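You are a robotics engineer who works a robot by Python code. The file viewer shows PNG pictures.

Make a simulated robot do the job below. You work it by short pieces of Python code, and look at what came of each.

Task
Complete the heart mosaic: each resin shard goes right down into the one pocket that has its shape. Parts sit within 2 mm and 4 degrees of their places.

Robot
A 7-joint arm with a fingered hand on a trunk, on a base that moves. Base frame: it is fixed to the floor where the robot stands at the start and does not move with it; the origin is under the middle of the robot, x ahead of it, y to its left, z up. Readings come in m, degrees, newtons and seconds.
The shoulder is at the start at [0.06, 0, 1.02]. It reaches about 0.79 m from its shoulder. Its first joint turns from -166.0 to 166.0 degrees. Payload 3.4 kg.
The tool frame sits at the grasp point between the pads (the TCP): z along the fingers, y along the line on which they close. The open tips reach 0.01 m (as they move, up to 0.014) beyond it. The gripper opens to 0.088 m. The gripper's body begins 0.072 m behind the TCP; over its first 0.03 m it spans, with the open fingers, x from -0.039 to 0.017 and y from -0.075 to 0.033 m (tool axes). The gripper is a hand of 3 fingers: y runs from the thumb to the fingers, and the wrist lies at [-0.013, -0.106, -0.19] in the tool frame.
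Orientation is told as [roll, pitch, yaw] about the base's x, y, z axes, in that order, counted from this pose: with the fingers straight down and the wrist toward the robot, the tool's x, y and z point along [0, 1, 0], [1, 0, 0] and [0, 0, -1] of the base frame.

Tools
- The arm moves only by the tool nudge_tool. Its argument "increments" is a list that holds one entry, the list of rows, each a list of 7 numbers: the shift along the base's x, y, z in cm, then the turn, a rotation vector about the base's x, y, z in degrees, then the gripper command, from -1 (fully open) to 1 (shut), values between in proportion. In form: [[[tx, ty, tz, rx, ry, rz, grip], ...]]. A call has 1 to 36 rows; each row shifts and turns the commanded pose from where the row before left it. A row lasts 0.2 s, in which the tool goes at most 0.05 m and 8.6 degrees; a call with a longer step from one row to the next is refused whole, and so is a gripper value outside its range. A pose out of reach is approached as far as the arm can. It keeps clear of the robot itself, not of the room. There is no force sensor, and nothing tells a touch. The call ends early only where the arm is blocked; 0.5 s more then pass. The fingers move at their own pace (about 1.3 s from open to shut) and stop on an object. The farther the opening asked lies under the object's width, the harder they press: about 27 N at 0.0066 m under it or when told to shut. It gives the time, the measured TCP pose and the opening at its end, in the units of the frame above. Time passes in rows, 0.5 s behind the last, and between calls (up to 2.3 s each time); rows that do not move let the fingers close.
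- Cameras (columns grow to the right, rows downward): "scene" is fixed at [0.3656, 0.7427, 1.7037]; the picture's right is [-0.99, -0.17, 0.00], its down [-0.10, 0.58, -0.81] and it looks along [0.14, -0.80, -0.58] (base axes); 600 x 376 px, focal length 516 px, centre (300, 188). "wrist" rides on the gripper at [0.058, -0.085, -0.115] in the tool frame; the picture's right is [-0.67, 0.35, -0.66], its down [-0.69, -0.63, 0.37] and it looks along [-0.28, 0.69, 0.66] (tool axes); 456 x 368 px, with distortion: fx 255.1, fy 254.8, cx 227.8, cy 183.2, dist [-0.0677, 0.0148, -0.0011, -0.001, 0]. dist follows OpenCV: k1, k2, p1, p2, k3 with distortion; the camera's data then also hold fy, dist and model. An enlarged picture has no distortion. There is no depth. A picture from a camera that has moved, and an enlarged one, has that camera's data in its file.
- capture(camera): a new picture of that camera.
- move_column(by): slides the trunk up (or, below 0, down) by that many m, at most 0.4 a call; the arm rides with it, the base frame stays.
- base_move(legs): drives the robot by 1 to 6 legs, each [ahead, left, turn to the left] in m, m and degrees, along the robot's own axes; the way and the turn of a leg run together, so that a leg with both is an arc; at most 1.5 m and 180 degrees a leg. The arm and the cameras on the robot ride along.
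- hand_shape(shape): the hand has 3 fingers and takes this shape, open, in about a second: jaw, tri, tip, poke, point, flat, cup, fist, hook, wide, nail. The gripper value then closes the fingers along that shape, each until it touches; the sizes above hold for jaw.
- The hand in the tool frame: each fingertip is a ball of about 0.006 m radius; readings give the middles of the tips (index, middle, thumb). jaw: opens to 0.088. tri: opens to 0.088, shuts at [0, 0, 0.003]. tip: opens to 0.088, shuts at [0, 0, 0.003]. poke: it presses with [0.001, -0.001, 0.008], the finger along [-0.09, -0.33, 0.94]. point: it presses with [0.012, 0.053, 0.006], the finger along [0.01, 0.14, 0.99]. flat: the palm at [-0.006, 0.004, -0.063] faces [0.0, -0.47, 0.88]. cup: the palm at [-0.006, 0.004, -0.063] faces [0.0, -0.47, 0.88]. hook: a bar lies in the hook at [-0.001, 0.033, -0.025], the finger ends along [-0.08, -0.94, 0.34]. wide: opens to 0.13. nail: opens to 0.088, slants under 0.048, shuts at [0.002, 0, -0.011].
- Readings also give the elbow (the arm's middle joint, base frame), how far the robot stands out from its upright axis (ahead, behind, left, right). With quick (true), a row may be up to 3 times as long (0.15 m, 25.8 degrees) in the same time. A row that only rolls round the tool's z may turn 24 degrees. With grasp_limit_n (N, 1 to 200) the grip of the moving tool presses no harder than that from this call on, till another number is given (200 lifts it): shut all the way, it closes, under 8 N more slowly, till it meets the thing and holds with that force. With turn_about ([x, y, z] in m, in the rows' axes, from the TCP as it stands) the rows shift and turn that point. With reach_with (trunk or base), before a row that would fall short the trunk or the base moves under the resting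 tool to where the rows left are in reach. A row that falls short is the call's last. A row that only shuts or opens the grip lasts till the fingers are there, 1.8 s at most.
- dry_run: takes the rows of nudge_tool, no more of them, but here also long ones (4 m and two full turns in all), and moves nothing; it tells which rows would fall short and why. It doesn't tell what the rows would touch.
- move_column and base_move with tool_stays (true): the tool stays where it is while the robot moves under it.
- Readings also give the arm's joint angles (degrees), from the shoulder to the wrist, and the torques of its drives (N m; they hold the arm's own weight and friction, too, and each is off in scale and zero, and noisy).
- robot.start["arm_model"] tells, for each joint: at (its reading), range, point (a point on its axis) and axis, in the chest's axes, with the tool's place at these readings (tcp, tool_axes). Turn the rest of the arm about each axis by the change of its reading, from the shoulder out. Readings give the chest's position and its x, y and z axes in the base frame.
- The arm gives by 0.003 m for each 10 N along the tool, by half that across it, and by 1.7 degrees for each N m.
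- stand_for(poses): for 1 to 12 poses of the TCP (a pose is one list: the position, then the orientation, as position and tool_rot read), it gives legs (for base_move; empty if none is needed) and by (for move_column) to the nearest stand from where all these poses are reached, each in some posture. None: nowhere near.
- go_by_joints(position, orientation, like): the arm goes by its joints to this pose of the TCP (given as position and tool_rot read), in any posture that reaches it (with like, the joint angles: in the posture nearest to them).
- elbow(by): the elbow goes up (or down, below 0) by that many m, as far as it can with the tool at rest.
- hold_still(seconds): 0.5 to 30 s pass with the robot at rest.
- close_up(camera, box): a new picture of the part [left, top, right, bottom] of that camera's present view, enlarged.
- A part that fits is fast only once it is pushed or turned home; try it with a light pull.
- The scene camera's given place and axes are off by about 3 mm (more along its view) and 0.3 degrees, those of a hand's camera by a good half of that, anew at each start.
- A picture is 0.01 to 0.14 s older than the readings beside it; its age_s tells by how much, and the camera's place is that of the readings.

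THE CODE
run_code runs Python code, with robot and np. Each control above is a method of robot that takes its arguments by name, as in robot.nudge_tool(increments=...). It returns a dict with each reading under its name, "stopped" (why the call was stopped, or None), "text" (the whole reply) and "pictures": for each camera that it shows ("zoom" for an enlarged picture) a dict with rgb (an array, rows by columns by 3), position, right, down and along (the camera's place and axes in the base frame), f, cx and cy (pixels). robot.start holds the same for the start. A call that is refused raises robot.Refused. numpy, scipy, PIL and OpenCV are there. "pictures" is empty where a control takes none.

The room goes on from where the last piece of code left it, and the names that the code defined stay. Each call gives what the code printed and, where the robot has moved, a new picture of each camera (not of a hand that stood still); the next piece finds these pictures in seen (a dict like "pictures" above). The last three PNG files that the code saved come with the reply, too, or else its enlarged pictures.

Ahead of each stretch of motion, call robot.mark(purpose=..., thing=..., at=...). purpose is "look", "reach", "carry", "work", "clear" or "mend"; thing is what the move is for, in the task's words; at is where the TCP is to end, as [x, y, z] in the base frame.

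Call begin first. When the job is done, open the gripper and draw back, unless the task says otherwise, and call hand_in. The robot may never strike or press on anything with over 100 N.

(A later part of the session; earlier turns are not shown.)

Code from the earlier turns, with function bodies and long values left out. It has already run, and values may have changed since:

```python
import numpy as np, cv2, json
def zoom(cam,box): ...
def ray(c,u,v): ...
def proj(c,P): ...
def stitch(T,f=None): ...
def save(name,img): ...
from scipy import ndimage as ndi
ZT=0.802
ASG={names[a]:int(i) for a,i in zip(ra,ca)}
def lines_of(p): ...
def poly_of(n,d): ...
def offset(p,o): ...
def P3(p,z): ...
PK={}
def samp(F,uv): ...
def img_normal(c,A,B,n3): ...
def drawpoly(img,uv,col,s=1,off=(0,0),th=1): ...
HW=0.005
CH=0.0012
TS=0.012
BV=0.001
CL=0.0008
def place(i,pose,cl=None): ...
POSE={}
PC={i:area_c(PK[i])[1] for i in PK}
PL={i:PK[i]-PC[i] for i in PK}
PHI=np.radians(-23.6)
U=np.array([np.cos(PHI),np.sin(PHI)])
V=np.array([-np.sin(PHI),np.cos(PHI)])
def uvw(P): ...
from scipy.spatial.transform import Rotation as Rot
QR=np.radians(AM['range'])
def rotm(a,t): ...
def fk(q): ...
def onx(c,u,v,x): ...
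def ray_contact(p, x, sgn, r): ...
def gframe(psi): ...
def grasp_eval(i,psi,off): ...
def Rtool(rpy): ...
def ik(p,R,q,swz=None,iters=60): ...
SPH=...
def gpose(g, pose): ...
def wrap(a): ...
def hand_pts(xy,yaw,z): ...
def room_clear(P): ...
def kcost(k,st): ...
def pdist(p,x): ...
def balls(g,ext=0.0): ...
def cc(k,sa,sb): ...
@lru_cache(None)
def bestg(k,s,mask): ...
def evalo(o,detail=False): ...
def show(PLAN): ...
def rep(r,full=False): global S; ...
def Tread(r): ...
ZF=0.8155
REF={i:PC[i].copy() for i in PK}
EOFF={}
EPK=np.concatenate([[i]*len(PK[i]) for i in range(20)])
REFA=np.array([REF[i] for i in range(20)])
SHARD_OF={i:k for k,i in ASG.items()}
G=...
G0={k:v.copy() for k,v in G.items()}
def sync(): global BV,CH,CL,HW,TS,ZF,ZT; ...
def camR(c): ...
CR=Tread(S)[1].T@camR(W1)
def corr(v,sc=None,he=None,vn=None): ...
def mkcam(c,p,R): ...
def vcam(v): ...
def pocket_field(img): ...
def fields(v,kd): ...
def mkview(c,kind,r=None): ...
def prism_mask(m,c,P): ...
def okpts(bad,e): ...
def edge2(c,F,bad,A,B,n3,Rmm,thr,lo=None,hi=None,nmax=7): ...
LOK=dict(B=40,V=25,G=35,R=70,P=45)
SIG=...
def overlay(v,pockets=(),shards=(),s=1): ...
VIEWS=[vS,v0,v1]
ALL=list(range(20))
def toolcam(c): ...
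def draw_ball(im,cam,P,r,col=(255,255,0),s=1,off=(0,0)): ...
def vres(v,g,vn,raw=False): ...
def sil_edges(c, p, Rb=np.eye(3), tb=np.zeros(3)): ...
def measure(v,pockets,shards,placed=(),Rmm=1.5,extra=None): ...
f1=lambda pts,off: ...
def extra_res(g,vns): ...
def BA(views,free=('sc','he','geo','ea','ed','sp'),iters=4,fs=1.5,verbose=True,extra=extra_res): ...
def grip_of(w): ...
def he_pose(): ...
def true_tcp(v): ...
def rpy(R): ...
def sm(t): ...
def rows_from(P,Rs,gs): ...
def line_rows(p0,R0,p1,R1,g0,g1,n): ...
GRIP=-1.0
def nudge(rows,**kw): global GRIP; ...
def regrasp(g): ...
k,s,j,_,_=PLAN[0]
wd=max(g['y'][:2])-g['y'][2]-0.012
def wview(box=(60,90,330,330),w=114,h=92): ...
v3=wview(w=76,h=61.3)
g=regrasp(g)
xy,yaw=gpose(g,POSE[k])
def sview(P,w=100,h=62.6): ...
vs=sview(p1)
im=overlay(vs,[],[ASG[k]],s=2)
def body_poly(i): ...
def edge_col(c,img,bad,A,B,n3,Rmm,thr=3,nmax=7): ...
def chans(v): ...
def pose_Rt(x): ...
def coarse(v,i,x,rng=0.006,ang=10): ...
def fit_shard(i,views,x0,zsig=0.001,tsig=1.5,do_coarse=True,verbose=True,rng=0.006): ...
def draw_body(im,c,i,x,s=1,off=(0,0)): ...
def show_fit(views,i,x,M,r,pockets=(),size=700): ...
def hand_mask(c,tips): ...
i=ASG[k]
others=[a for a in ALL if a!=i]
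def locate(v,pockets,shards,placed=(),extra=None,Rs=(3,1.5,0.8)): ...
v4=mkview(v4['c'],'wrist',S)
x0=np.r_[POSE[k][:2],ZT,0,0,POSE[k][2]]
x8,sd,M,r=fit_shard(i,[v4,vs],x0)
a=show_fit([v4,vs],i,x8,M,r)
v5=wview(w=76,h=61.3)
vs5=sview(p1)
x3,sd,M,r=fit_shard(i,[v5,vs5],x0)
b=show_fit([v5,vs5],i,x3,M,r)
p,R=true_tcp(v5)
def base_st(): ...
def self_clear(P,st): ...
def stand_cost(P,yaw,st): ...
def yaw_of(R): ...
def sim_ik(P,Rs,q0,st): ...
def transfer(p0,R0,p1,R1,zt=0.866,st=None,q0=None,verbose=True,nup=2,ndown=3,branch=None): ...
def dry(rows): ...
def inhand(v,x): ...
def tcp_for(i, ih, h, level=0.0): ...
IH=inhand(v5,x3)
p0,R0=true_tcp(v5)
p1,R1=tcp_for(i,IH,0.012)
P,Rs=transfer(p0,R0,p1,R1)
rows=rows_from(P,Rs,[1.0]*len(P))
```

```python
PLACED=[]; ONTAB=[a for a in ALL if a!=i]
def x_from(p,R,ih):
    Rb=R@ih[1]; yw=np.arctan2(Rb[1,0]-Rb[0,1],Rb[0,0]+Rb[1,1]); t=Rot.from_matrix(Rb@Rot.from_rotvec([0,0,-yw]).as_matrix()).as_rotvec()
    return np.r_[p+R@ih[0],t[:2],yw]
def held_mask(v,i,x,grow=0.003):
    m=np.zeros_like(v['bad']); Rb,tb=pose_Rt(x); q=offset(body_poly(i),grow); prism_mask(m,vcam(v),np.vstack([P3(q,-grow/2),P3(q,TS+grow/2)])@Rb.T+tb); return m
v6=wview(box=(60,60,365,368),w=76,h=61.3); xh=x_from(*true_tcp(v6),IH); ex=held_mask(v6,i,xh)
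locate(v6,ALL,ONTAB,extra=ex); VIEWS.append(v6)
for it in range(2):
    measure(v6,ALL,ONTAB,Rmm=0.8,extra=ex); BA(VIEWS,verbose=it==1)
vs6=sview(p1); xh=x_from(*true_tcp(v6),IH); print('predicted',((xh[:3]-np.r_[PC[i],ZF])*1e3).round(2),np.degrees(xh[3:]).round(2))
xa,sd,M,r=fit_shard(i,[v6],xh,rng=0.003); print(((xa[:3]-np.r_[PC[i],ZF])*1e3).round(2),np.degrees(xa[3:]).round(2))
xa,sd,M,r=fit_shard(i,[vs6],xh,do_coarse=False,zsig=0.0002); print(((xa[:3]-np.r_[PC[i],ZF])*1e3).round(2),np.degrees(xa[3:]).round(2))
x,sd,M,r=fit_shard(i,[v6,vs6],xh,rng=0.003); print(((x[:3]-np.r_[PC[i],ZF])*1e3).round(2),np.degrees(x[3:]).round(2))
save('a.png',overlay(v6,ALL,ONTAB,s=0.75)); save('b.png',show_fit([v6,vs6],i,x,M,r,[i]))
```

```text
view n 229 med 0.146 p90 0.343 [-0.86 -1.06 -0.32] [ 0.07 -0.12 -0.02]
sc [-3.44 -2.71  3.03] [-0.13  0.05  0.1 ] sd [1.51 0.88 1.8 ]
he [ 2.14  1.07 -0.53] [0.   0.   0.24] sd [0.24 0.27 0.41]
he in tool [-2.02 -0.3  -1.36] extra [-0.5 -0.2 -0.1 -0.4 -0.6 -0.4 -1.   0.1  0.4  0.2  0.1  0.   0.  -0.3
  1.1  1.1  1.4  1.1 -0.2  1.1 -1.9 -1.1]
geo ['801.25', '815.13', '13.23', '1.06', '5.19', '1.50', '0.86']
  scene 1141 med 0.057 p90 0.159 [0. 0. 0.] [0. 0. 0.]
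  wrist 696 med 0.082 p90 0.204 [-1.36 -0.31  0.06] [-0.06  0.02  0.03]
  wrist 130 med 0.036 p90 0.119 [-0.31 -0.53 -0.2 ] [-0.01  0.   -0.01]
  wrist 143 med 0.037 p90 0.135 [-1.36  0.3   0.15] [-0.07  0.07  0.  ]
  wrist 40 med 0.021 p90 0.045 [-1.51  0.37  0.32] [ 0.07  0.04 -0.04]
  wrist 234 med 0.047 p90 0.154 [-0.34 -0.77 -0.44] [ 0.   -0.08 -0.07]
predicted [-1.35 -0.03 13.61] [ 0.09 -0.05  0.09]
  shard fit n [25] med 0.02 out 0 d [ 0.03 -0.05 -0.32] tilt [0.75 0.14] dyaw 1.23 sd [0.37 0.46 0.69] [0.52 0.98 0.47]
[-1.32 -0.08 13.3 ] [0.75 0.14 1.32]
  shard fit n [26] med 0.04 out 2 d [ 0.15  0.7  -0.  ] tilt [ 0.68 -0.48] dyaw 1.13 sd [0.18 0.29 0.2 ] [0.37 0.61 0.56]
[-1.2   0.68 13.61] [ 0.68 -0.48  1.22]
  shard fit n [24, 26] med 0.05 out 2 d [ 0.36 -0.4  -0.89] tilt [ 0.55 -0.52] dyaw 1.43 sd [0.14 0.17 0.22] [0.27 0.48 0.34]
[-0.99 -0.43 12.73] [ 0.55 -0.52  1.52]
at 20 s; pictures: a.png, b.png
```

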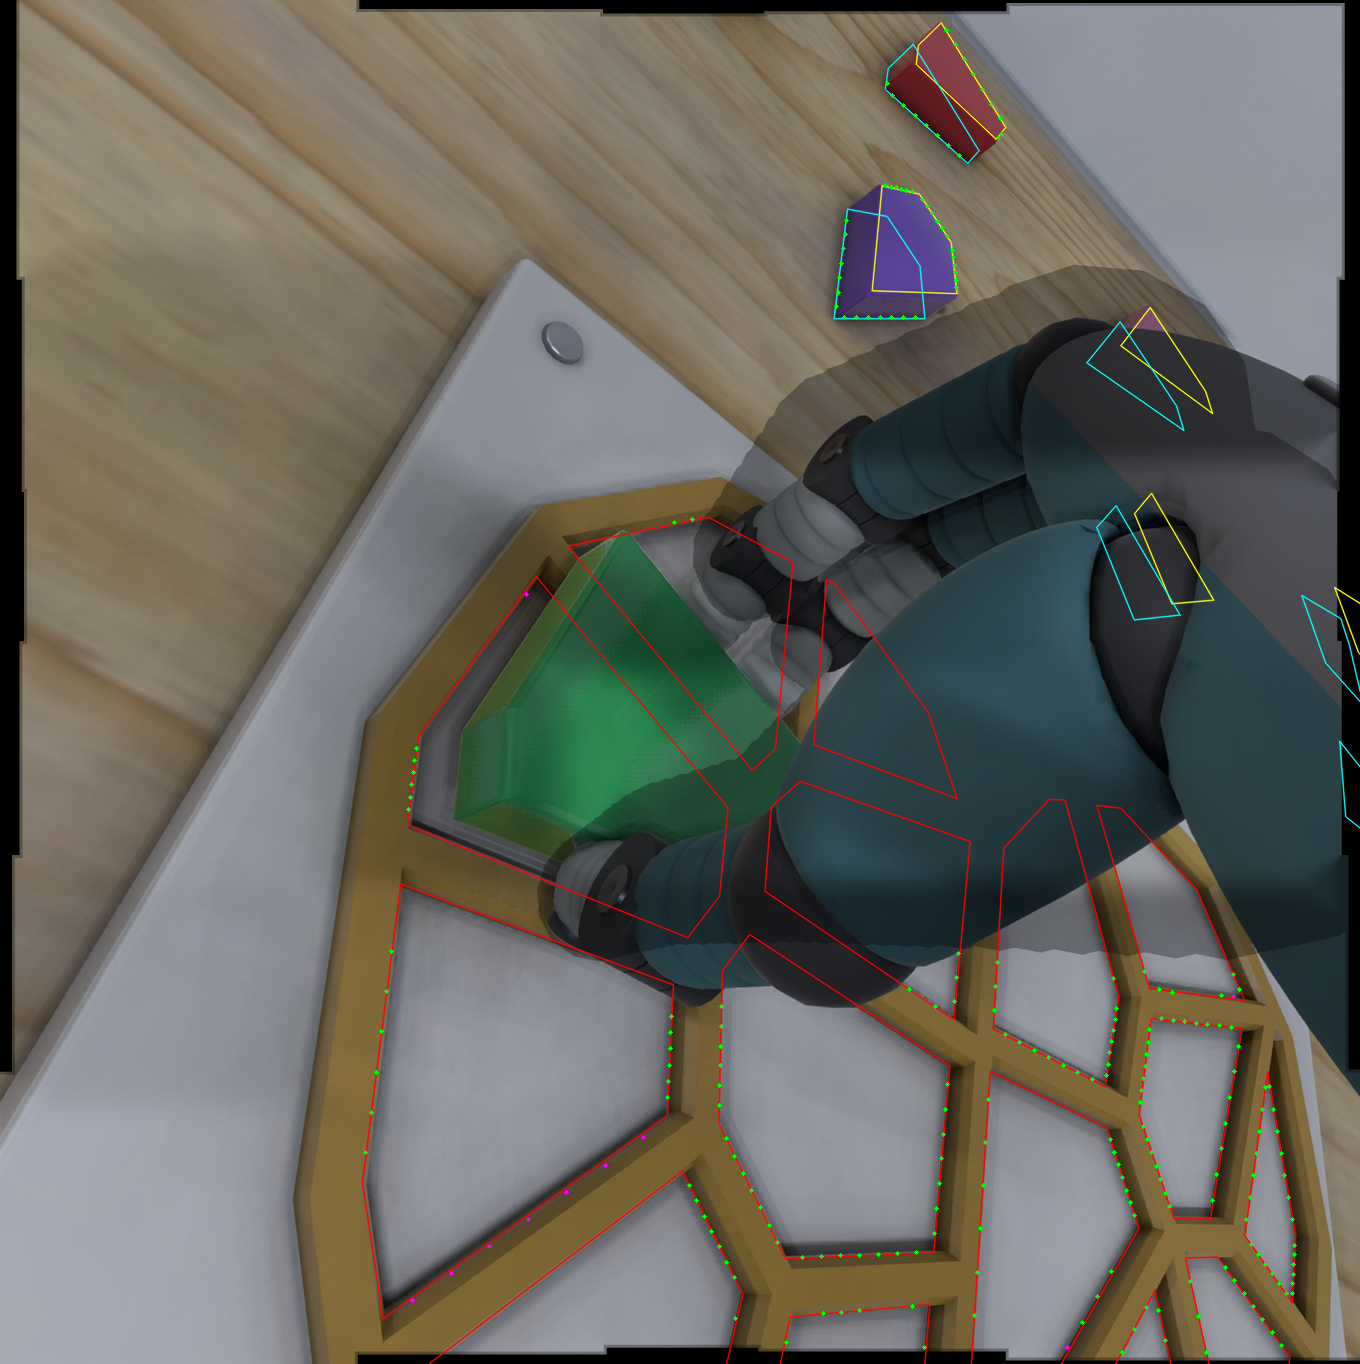

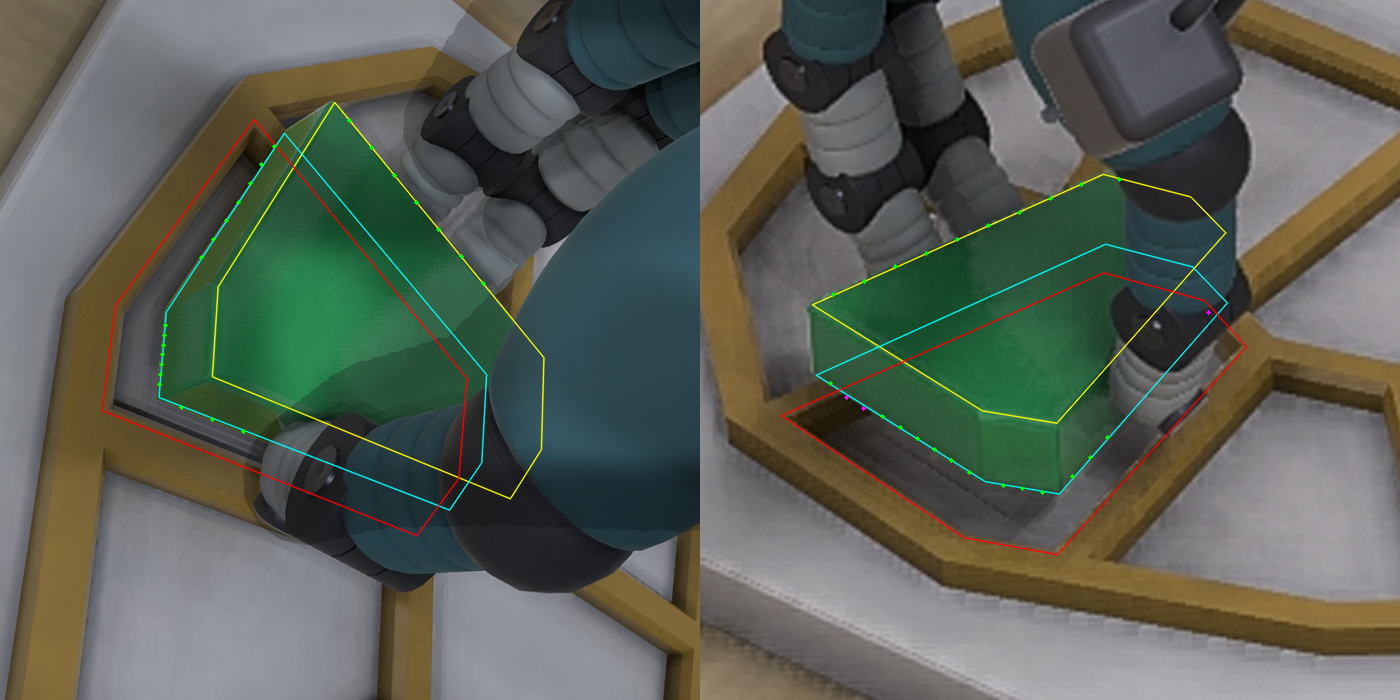

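```python
G['geo']=np.r_[G['geo'],0,0]; G0['geo']=np.r_[G0['geo'],0,0]; SIG['geo']=np.r_[SIG['geo'],0.001,0.001]
def sync():
    global ZT,ZF,TS,CL,HW,CH,BV
    ZT,ZF,TS,CL,HW,CH,BV=G['geo'][:7]
    for i in range(20):
        s=slice(EOFF[i],EOFF[i]+len(PK[i])); PL[i]=poly_of(np.c_[np.cos(G['ea'][s]),np.sin(G['ea'][s])],G['ed'][s]); PK[i]=PL[i]+REF[i]; PC[i]=REF[i]; POSE[SHARD_OF[i]]=G['sp'][i].copy()
def vres(v,g,vn,raw=False):
    m=v['m']; p,R=corr(v,g['sc'],g['he'],vn); D=m['d']@R.T; D/=np.linalg.norm(D,axis=1,keepdims=True)
    zt,zf,ts,cl,hw,ch,bv,b0,b1=g['geo']; e=m['e']; i=EPK[e]; t=m['t']==1; sp=g['sp'][i]
    a=g['ea'][e]+np.where(t,sp[:,2],0); n=np.c_[np.cos(a),np.sin(a)]; c0=np.where(t[:,None],sp[:,:2],REFA[i])
    d=g['ed'][e]+np.where(t,-cl-bv,np.array([0,0,ch])[m['hk']])+(n*c0).sum(1)
    z=np.where(t,zt+np.array([bv,ts-bv,ts-bv])[m['hk']],zf+np.array([0,hw-ch,hw])[m['hk']])
    dn=(D[:,:2]*n).sum(1); s=(z-p[2])/D[:,2]; px=s/v['c']['f']; r=(n@p[:2]+s*dn-d)*np.abs(D[:,2])/np.hypot(dn,D[:,2])-t*bv-np.where(t,b1,b0)*1e3*px
    gz=(~t)&(m['hk']==0)&(np.abs(dn)<0.15)
    return r*1e3 if raw else r/np.hypot(px*0.45,np.where(gz,0.001,0.00007))
for it in range(2):
    measure(v6,ALL,ONTAB,Rmm=0.8,extra=ex); BA(VIEWS,verbose=it==1)
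x,sd,M,r=fit_shard(i,[v6,vs6],x_from(*true_tcp(v6),IH),rng=0.003); print(((x[:3]-np.r_[PC[i],ZF])*1e3).round(2),np.degrees(x[3:]).round(2))
IH=inhand(v6,x); print(IH[0]*1e3)
def descend_rows(p0,R0,p1,R1,g,n=4):
    t=np.arange(n+1)/n; sl=sm(t*n/2.0); sz=np.r_[0,np.cumsum([0.15]+[0.85/(n-1)*w for w in np.linspace(1.25,0.75,n-1)])]; rv=Rot.from_matrix(R1@R0.T).as_rotvec()
    return rows_from([p0+(p1-p0)*np.array([a,a,b]) for a,b in zip(sl,sz)],[Rot.from_rotvec(rv*a).as_matrix()@R0 for a in sl],[g]*n)
p0,R0=true_tcp(v6); p1,R1=tcp_for(i,IH,0.0030); rows=descend_rows(p0,R0,p1,R1,1.0); print(np.round(rows,2))
robot.mark(purpose='carry',thing='green shard',at=[float(a) for a in p1]); nudge(rows)
def look_held(i,IH,box=(100,120,365,368),rng=0.003):
    v=wview(box=box,w=76,h=61.3); xh=x_from(*true_tcp(v),IH); ex=held_mask(v,i,xh)
    locate(v,[a for a in ALL if a not in PLACED],ONTAB,PLACED,extra=ex); v['ex']=ex
    xh=x_from(*true_tcp(v),IH); vs=sview(xh[:3]); x,sd,M,r=fit_shard(i,[v,vs],xh,rng=rng)
    print('  shard rel pocket',((x[:3]-np.r_[PC[i],ZF])*1e3).round(2),np.degrees(x[3:]).round(2)); return v,vs,x,show_fit([v,vs],i,x,M,r,[i])
v7,vs7,x7,im=look_held(i,IH); print((true_tcp(v7)[0]-p1)*1e3); save('a.png',im)
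```

```text
sc [-3.49 -2.72  2.9 ] [-0.13  0.05  0.1 ] sd [1.52 0.88 1.81]
he [ 2.16  1.04 -0.54] [-0.01 -0.01  0.25] sd [0.24 0.27 0.41]
he in tool [-2.01 -0.28 -1.4 ] extra [-0.5 -0.2 -0.1 -0.4 -0.6 -0.4 -1.   0.1  0.4  0.2  0.1  0.   0.  -0.3
  1.1  1.1  1.4  1.1 -0.2  1.  -1.9 -1.1]
geo ['801.10', '814.94', '13.44', '0.87', '5.34', '1.34', '0.96', '0.45', '-0.19']
  scene 1141 med 0.057 p90 0.159 [0. 0. 0.] [0. 0. 0.]
  wrist 696 med 0.074 p90 0.190 [-1.42 -0.35  0.01] [-0.06  0.01  0.04]
  wrist 130 med 0.029 p90 0.103 [-0.31 -0.52 -0.22] [-0.01 -0.   -0.01]
  wrist 143 med 0.035 p90 0.148 [-1.35  0.26  0.14] [-0.06  0.07  0.01]
  wrist 40 med 0.019 p90 0.045 [-1.58  0.42  0.24] [ 0.06  0.01 -0.03]
  wrist 238 med 0.027 p90 0.166 [-0.13 -0.79 -0.28] [ 0.04 -0.08 -0.1 ]
  shard fit n [25, 27] med 0.06 out 2 d [ 0.35 -0.62 -1.17] tilt [ 0.83 -0.32] dyaw 1.51 sd [0.14 0.16 0.21] [0.27 0.44 0.32]
[-0.86 -0.6  12.71] [ 0.83 -0.32  1.57]
[-0.69928553 -4.17012351 12.57101466]
[[ 0.04  0.02 -0.15  0.19  0.07 -0.78  1.  ]
 [ 0.04  0.02 -0.34  0.19  0.07 -0.78  1.  ]
 [ 0.    0.   -0.28  0.    0.    0.    1.  ]
 [ 0.    0.   -0.21  0.    0.    0.    1.  ]]
t 20.7 pos [0.6492, -0.3118, 0.8304] rot [0.3, 0.2, -36.3] w 0.0303 stop None q [-67.0, 34.7, -38.2, 139.9, 29.2, -14.9, 21.7] ch [0.2496, -0.2534, 1.0996]
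  view n 188 med 0.036 p90 0.198 [-1.08  0.12  0.47] [-0.06  0.05 -0.12]
  shard fit n [22, 26] med 0.06 out 2 d [ 0.46  0.43 -0.1 ] tilt [ 1.14 -0.53] dyaw -1.20 sd [0.14 0.17 0.23] [0.28 0.49 0.32]
  shard rel pocket [0.71 0.56 3.36] [ 1.14 -0.53 -1.26]
[0.25015895 0.08821756 0.45882406]
at 21 s; pictures: scene, wrist, a.png
```

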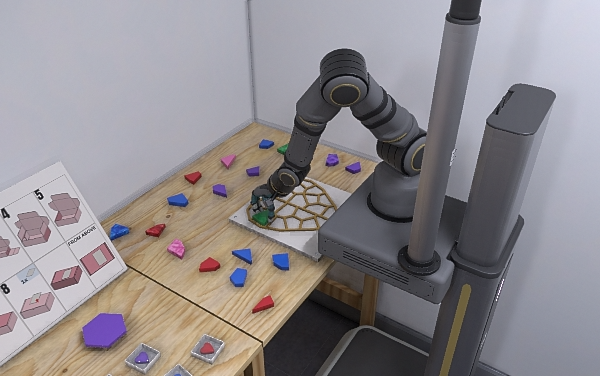

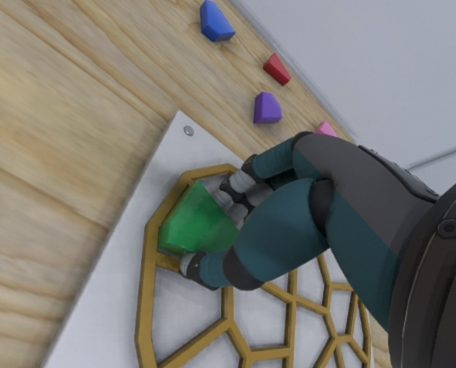

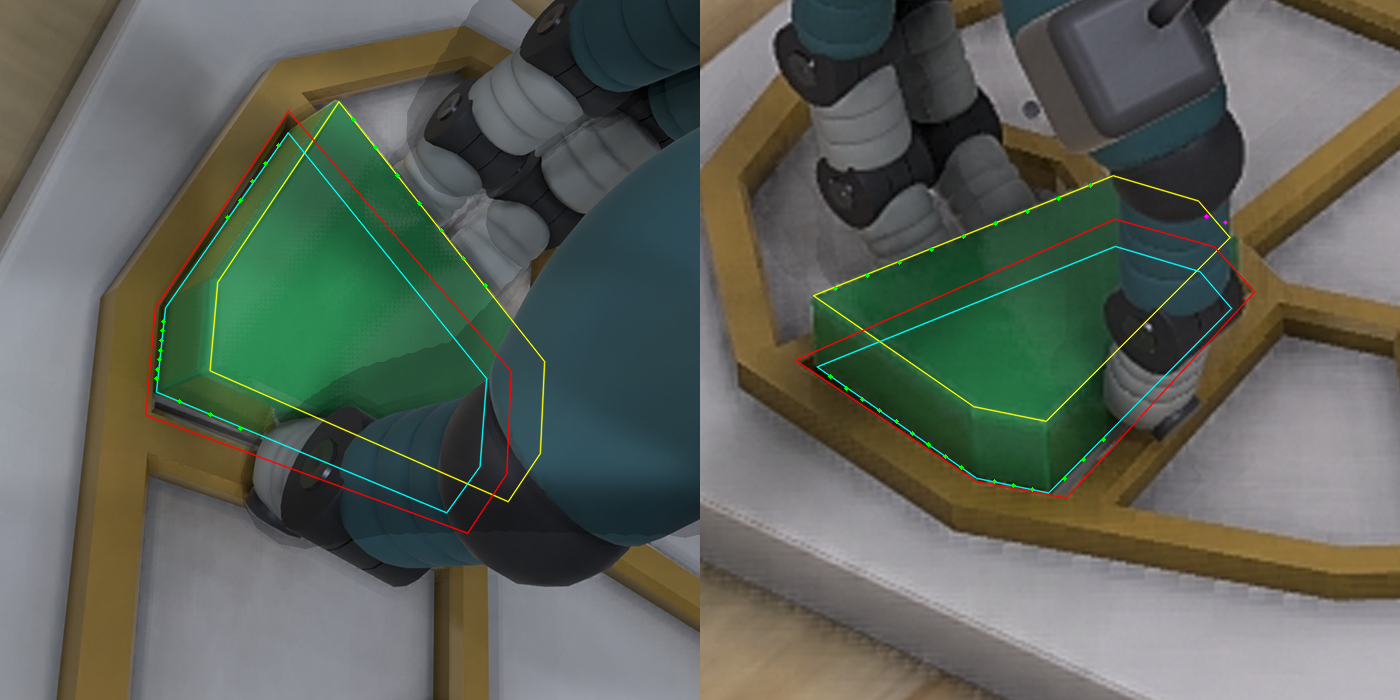

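```python
robot.mark(purpose='clear',thing='green shard',at=[float(a) for a in p1])
nudge([[0,0,0,0,0,0,grip_of(wd+0.012)]]); print(S['fingertips'])
v8,vs8,x8,im=look_held(i,IH); save('a.png',im)
for nm,v,vs_ in(('8N',v4,vs),('3N',v5,vs5)):
    locate(v,ALL,others,Rs=(0.8,))
    for vv in([v],[v,vs_]):
        x,sd,M,r=fit_shard(i,vv,x0*[1,1,0,1,1,1]+[0,0,ZT,0,0,0],zsig=0.00005,tsig=0.05); ih=inhand(v,x); print(nm,(ih[0]*1e3).round(2),rpy(ih[1].T).round(2))
for nm,v,vs_ in(('hover',v6,vs6),('low',v7,vs7)):
    for vv in([v],[v,vs_]):
        x,sd,M,r=fit_shard(i,vv,x_from(*true_tcp(v),ih),zsig=0.0002,tsig=0.25,do_coarse=False); ih2=inhand(v,x); print(nm,(ih2[0]*1e3).round(2),rpy(ih2[1].T).round(2),((x[:3]-np.r_[PC[i],ZF])*1e3).round(2),np.degrees(x[3:]).round(2))
```

```text
t 21.9 pos [0.6498, -0.3135, 0.8298] rot [0.2, 0.2, -36.3] w 0.048 stop None q [-66.9, 34.9, -38.1, 139.9, 29.2, -14.9, 21.8] ch [0.2496, -0.2533, 1.0995]
[[0.0049, 0.0299, 0.0033], [-0.0086, 0.0299, 0.0032], [0.0001, -0.0319, 0.0026]]
  view n 187 med 0.034 p90 0.264 [-0.79 -0.09  0.88] [-0.02  0.12 -0.05]
  shard fit n [21, 26] med 0.13 out 9 d [-1.15  1.63  0.26] tilt [4.   2.52] dyaw 1.27 sd [0.19 0.29 0.31] [0.32 0.48 0.49]
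  shard rel pocket [-0.9   1.99  2.92] [4.   2.52 1.21]
  view n 16 med 0.025 p90 0.069 [-1.3   0.36 -0.12] [0.02 0.02 0.05]
  shard fit n [23] med 0.06 out 0 d [-1.82 -2.59 -0.  ] tilt [-0.    0.01] dyaw 2.97 sd [0.08 0.12 0.05] [0.05 0.05 0.31]
8N [-1.02 -4.24 11.86] [ -0.13   0.11 -35.79]
  shard fit n [23, 25] med 0.06 out 2 d [-1.86 -2.72  0.03] tilt [0. 0.] dyaw 2.77 sd [0.07 0.08 0.04] [0.05 0.05 0.24]
8N [-1.07 -4.36 11.82] [ -0.13   0.11 -35.58]
  view n 16 med 0.027 p90 0.068 [-1.32  0.38 -0.15] [0.02 0.02 0.05]
  shard fit n [23] med 0.08 out 3 d [-1.93 -2.84 -0.01] tilt [-0.    0.01] dyaw 2.09 sd [0.08 0.14 0.05] [0.05 0.05 0.33]
3N [-1.11 -4.51 11.94] [ -0.13   0.1  -34.92]
  shard fit n [23, 25] med 0.10 out 3 d [-1.99 -2.87  0.01] tilt [0.   0.01] dyaw 1.99 sd [0.07 0.07 0.04] [0.05 0.05 0.24]
3N [-1.08 -4.58 11.92] [ -0.13   0.1  -34.81]
  shard fit n [26] med 0.10 out 0 d [ 0.35  0.2  -0.19] tilt [-0.1  -0.18] dyaw 1.23 sd [0.13 0.14 0.18] [0.23 0.23 0.31]
hover [-0.71 -4.41 12.11] [ -0.25  -0.13 -36.04] [-1.06 -0.47 13.17] [-0.1  -0.18  1.47]
  shard fit n [25, 26] med 0.08 out 4 d [ 0.32  0.21 -0.28] tilt [ 0.04 -0.12] dyaw 0.98 sd [0.1  0.13 0.14] [0.19 0.22 0.26]
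hover [-0.72 -4.44 12.2 ] [ -0.33  -0.25 -35.79] [-1.09 -0.46 13.08] [ 0.04 -0.12  1.22]
  shard fit n [22] med 0.08 out 0 d [ 0.75  0.74 -0.16] tilt [ 0.43 -0.07] dyaw -0.14 sd [0.12 0.14 0.18] [0.22 0.23 0.27]
low [-0.03 -4.41 12.09] [ -0.25  -0.09 -34.67] [0.45 0.81 3.95] [ 0.43 -0.07 -1.53]
  shard fit n [22, 25] med 0.09 out 1 d [ 0.77  0.71 -0.26] tilt [ 0.48 -0.03] dyaw -0.07 sd [0.09 0.12 0.14] [0.19 0.22 0.24]
low [-0.05 -4.38 12.19] [ -0.27  -0.15 -34.74] [0.46 0.77 3.85] [ 0.48 -0.03 -1.46]
at 22 s; pictures: scene, wrist, a.png
```

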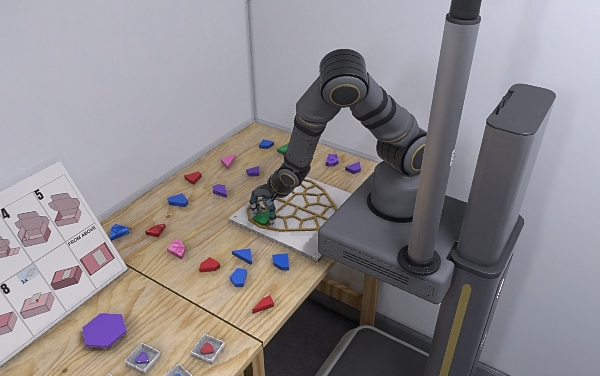

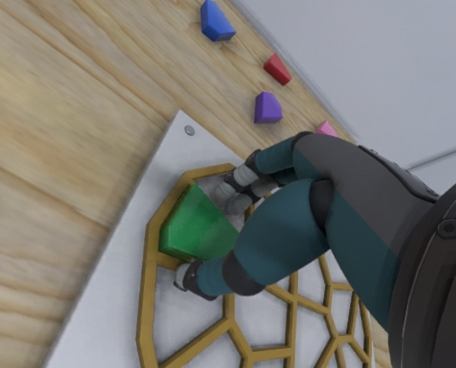

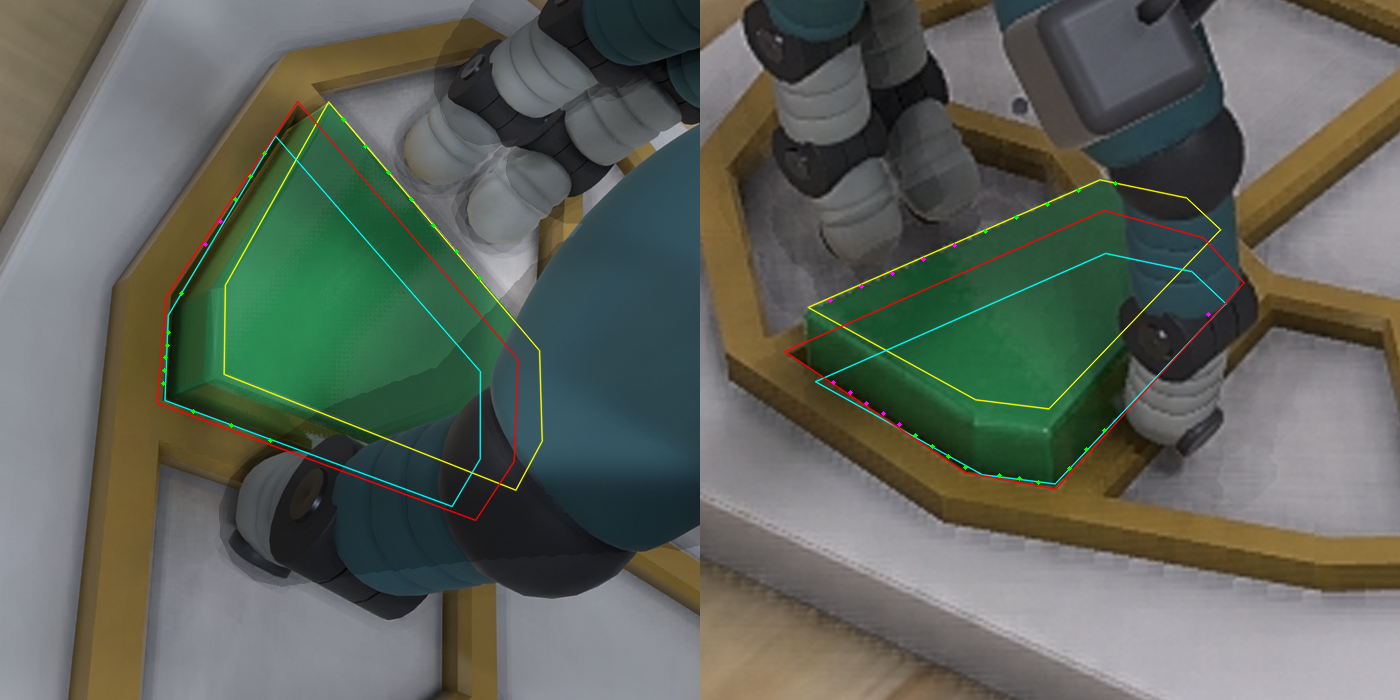

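```python
def tool_crop(v,ctr=(0.012,-0.003,0.004),hw=250,s=1.8):
    c=toolcam(v['c']); u=proj(c,np.array(ctr)); off=u-hw
    return cv2.warpAffine(c['rgb'],np.array([[s,0,(0.5-off[0])*s-0.5],[0,s,(0.5-off[1])*s-0.5]]),(int(2*hw*s),)*2,flags=cv2.INTER_CUBIC),off,s,c
ims=[]
for v in(v4,v5,v6,v7):
    im,off,s,c=tool_crop(v); im=np.clip(im*1.5,0,255).astype(np.uint8)
    for a in range(0,900,100):
        for b in range(0,900,100): cv2.drawMarker(im,(a,b),(255,0,0),cv2.MARKER_CROSS,9,1)
    ims.append(im)
save('a.png',np.vstack([np.hstack(ims[:2]),np.hstack(ims[2:])]))
save('b.png',show_fit([v8,vs8],i,np.r_[PC[i],ZF,0,0,0],None,None,[i],size=900))
```

```text
at 22 s; pictures: a.png, b.png
```

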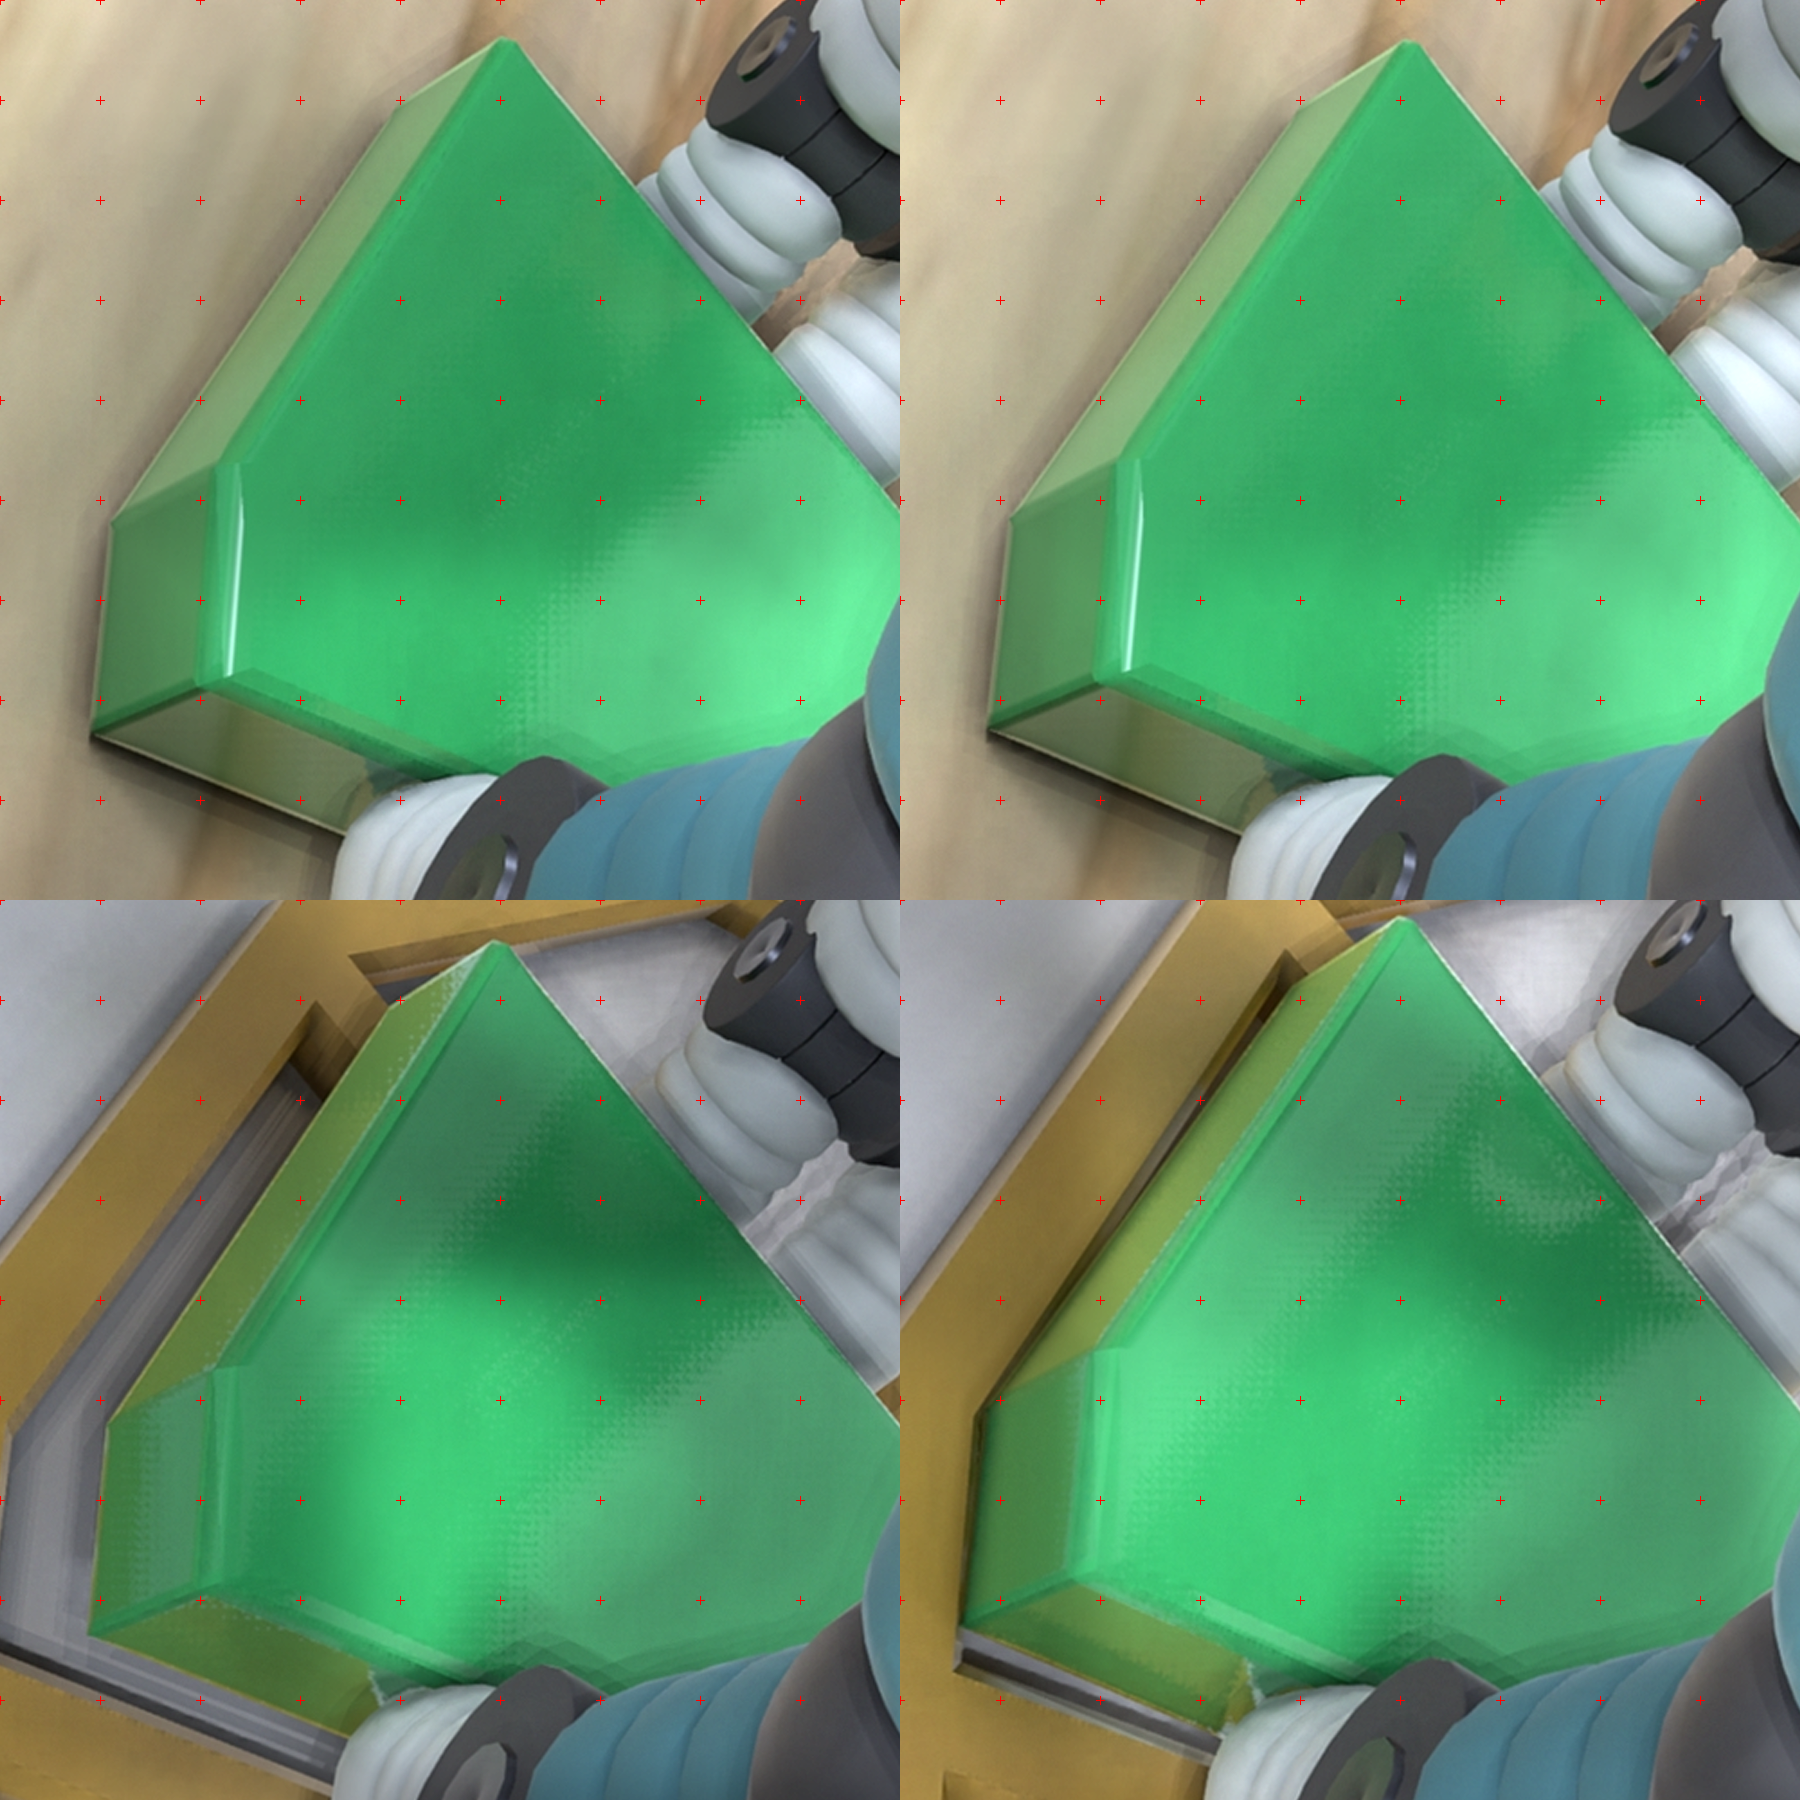

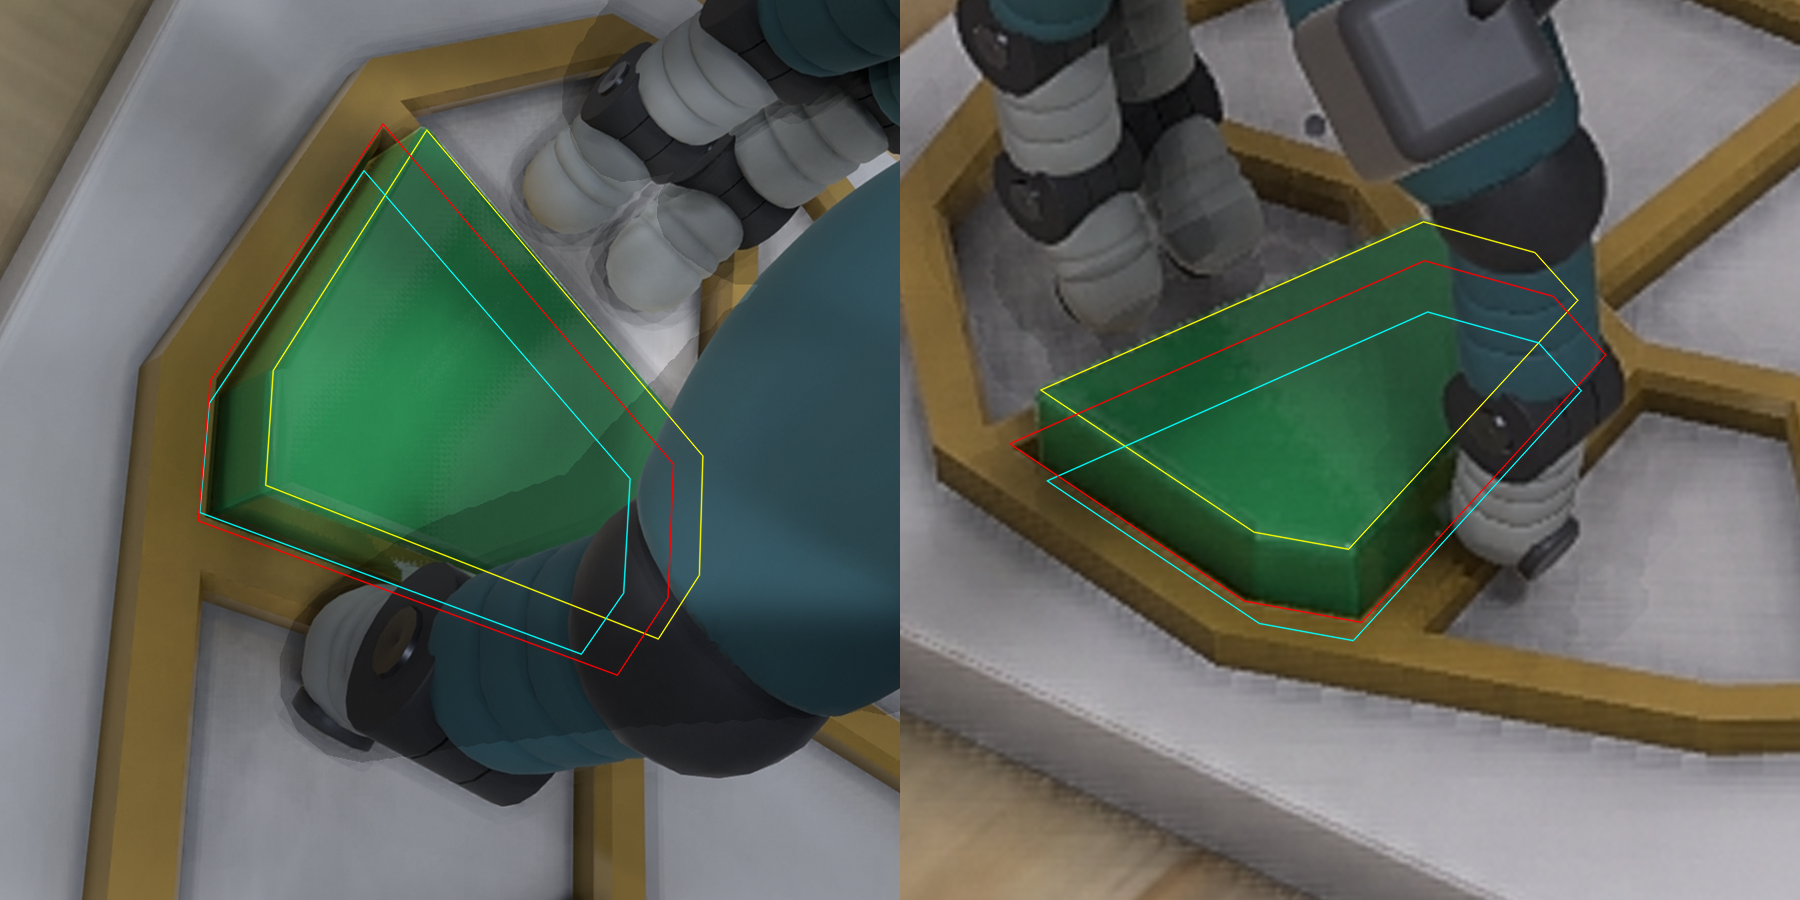

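```python
def tool_crop(v,ctr=(0.012,-0.003,0.004),hw=0.165,size=900):
    c=toolcam(v['c']); u=proj(c,np.array(ctr)); h=hw*c['f']; off=u-h; s=size/(2*h)
    return cv2.warpAffine(c['rgb'],np.array([[s,0,(0.5-off[0])*s-0.5],[0,s,(0.5-off[1])*s-0.5]]),(size,)*2,flags=cv2.INTER_CUBIC),off,s,c
def edgemap(im):
    f=cv2.GaussianBlur(im.astype(np.float32),(0,0),1.5); g=np.sqrt((cv2.Sobel(f,-1,1,0)**2+cv2.Sobel(f,-1,0,1)**2).sum(-1)); return np.clip(g*5,0,255).astype(np.uint8)
E=[edgemap(tool_crop(v)[0]) for v in(v4,v5,v6,v7)]; print([v['c']['f'] for v in(v4,v5,v6,v7)])
save('a.png',np.hstack([np.dstack([E[1],E[2],E[2]]),np.dstack([E[2],E[3],E[3]])]))
```

```text
[1438.1, 1438.1, 1427.3, 1486.1]
at 22 s; pictures: a.png
```

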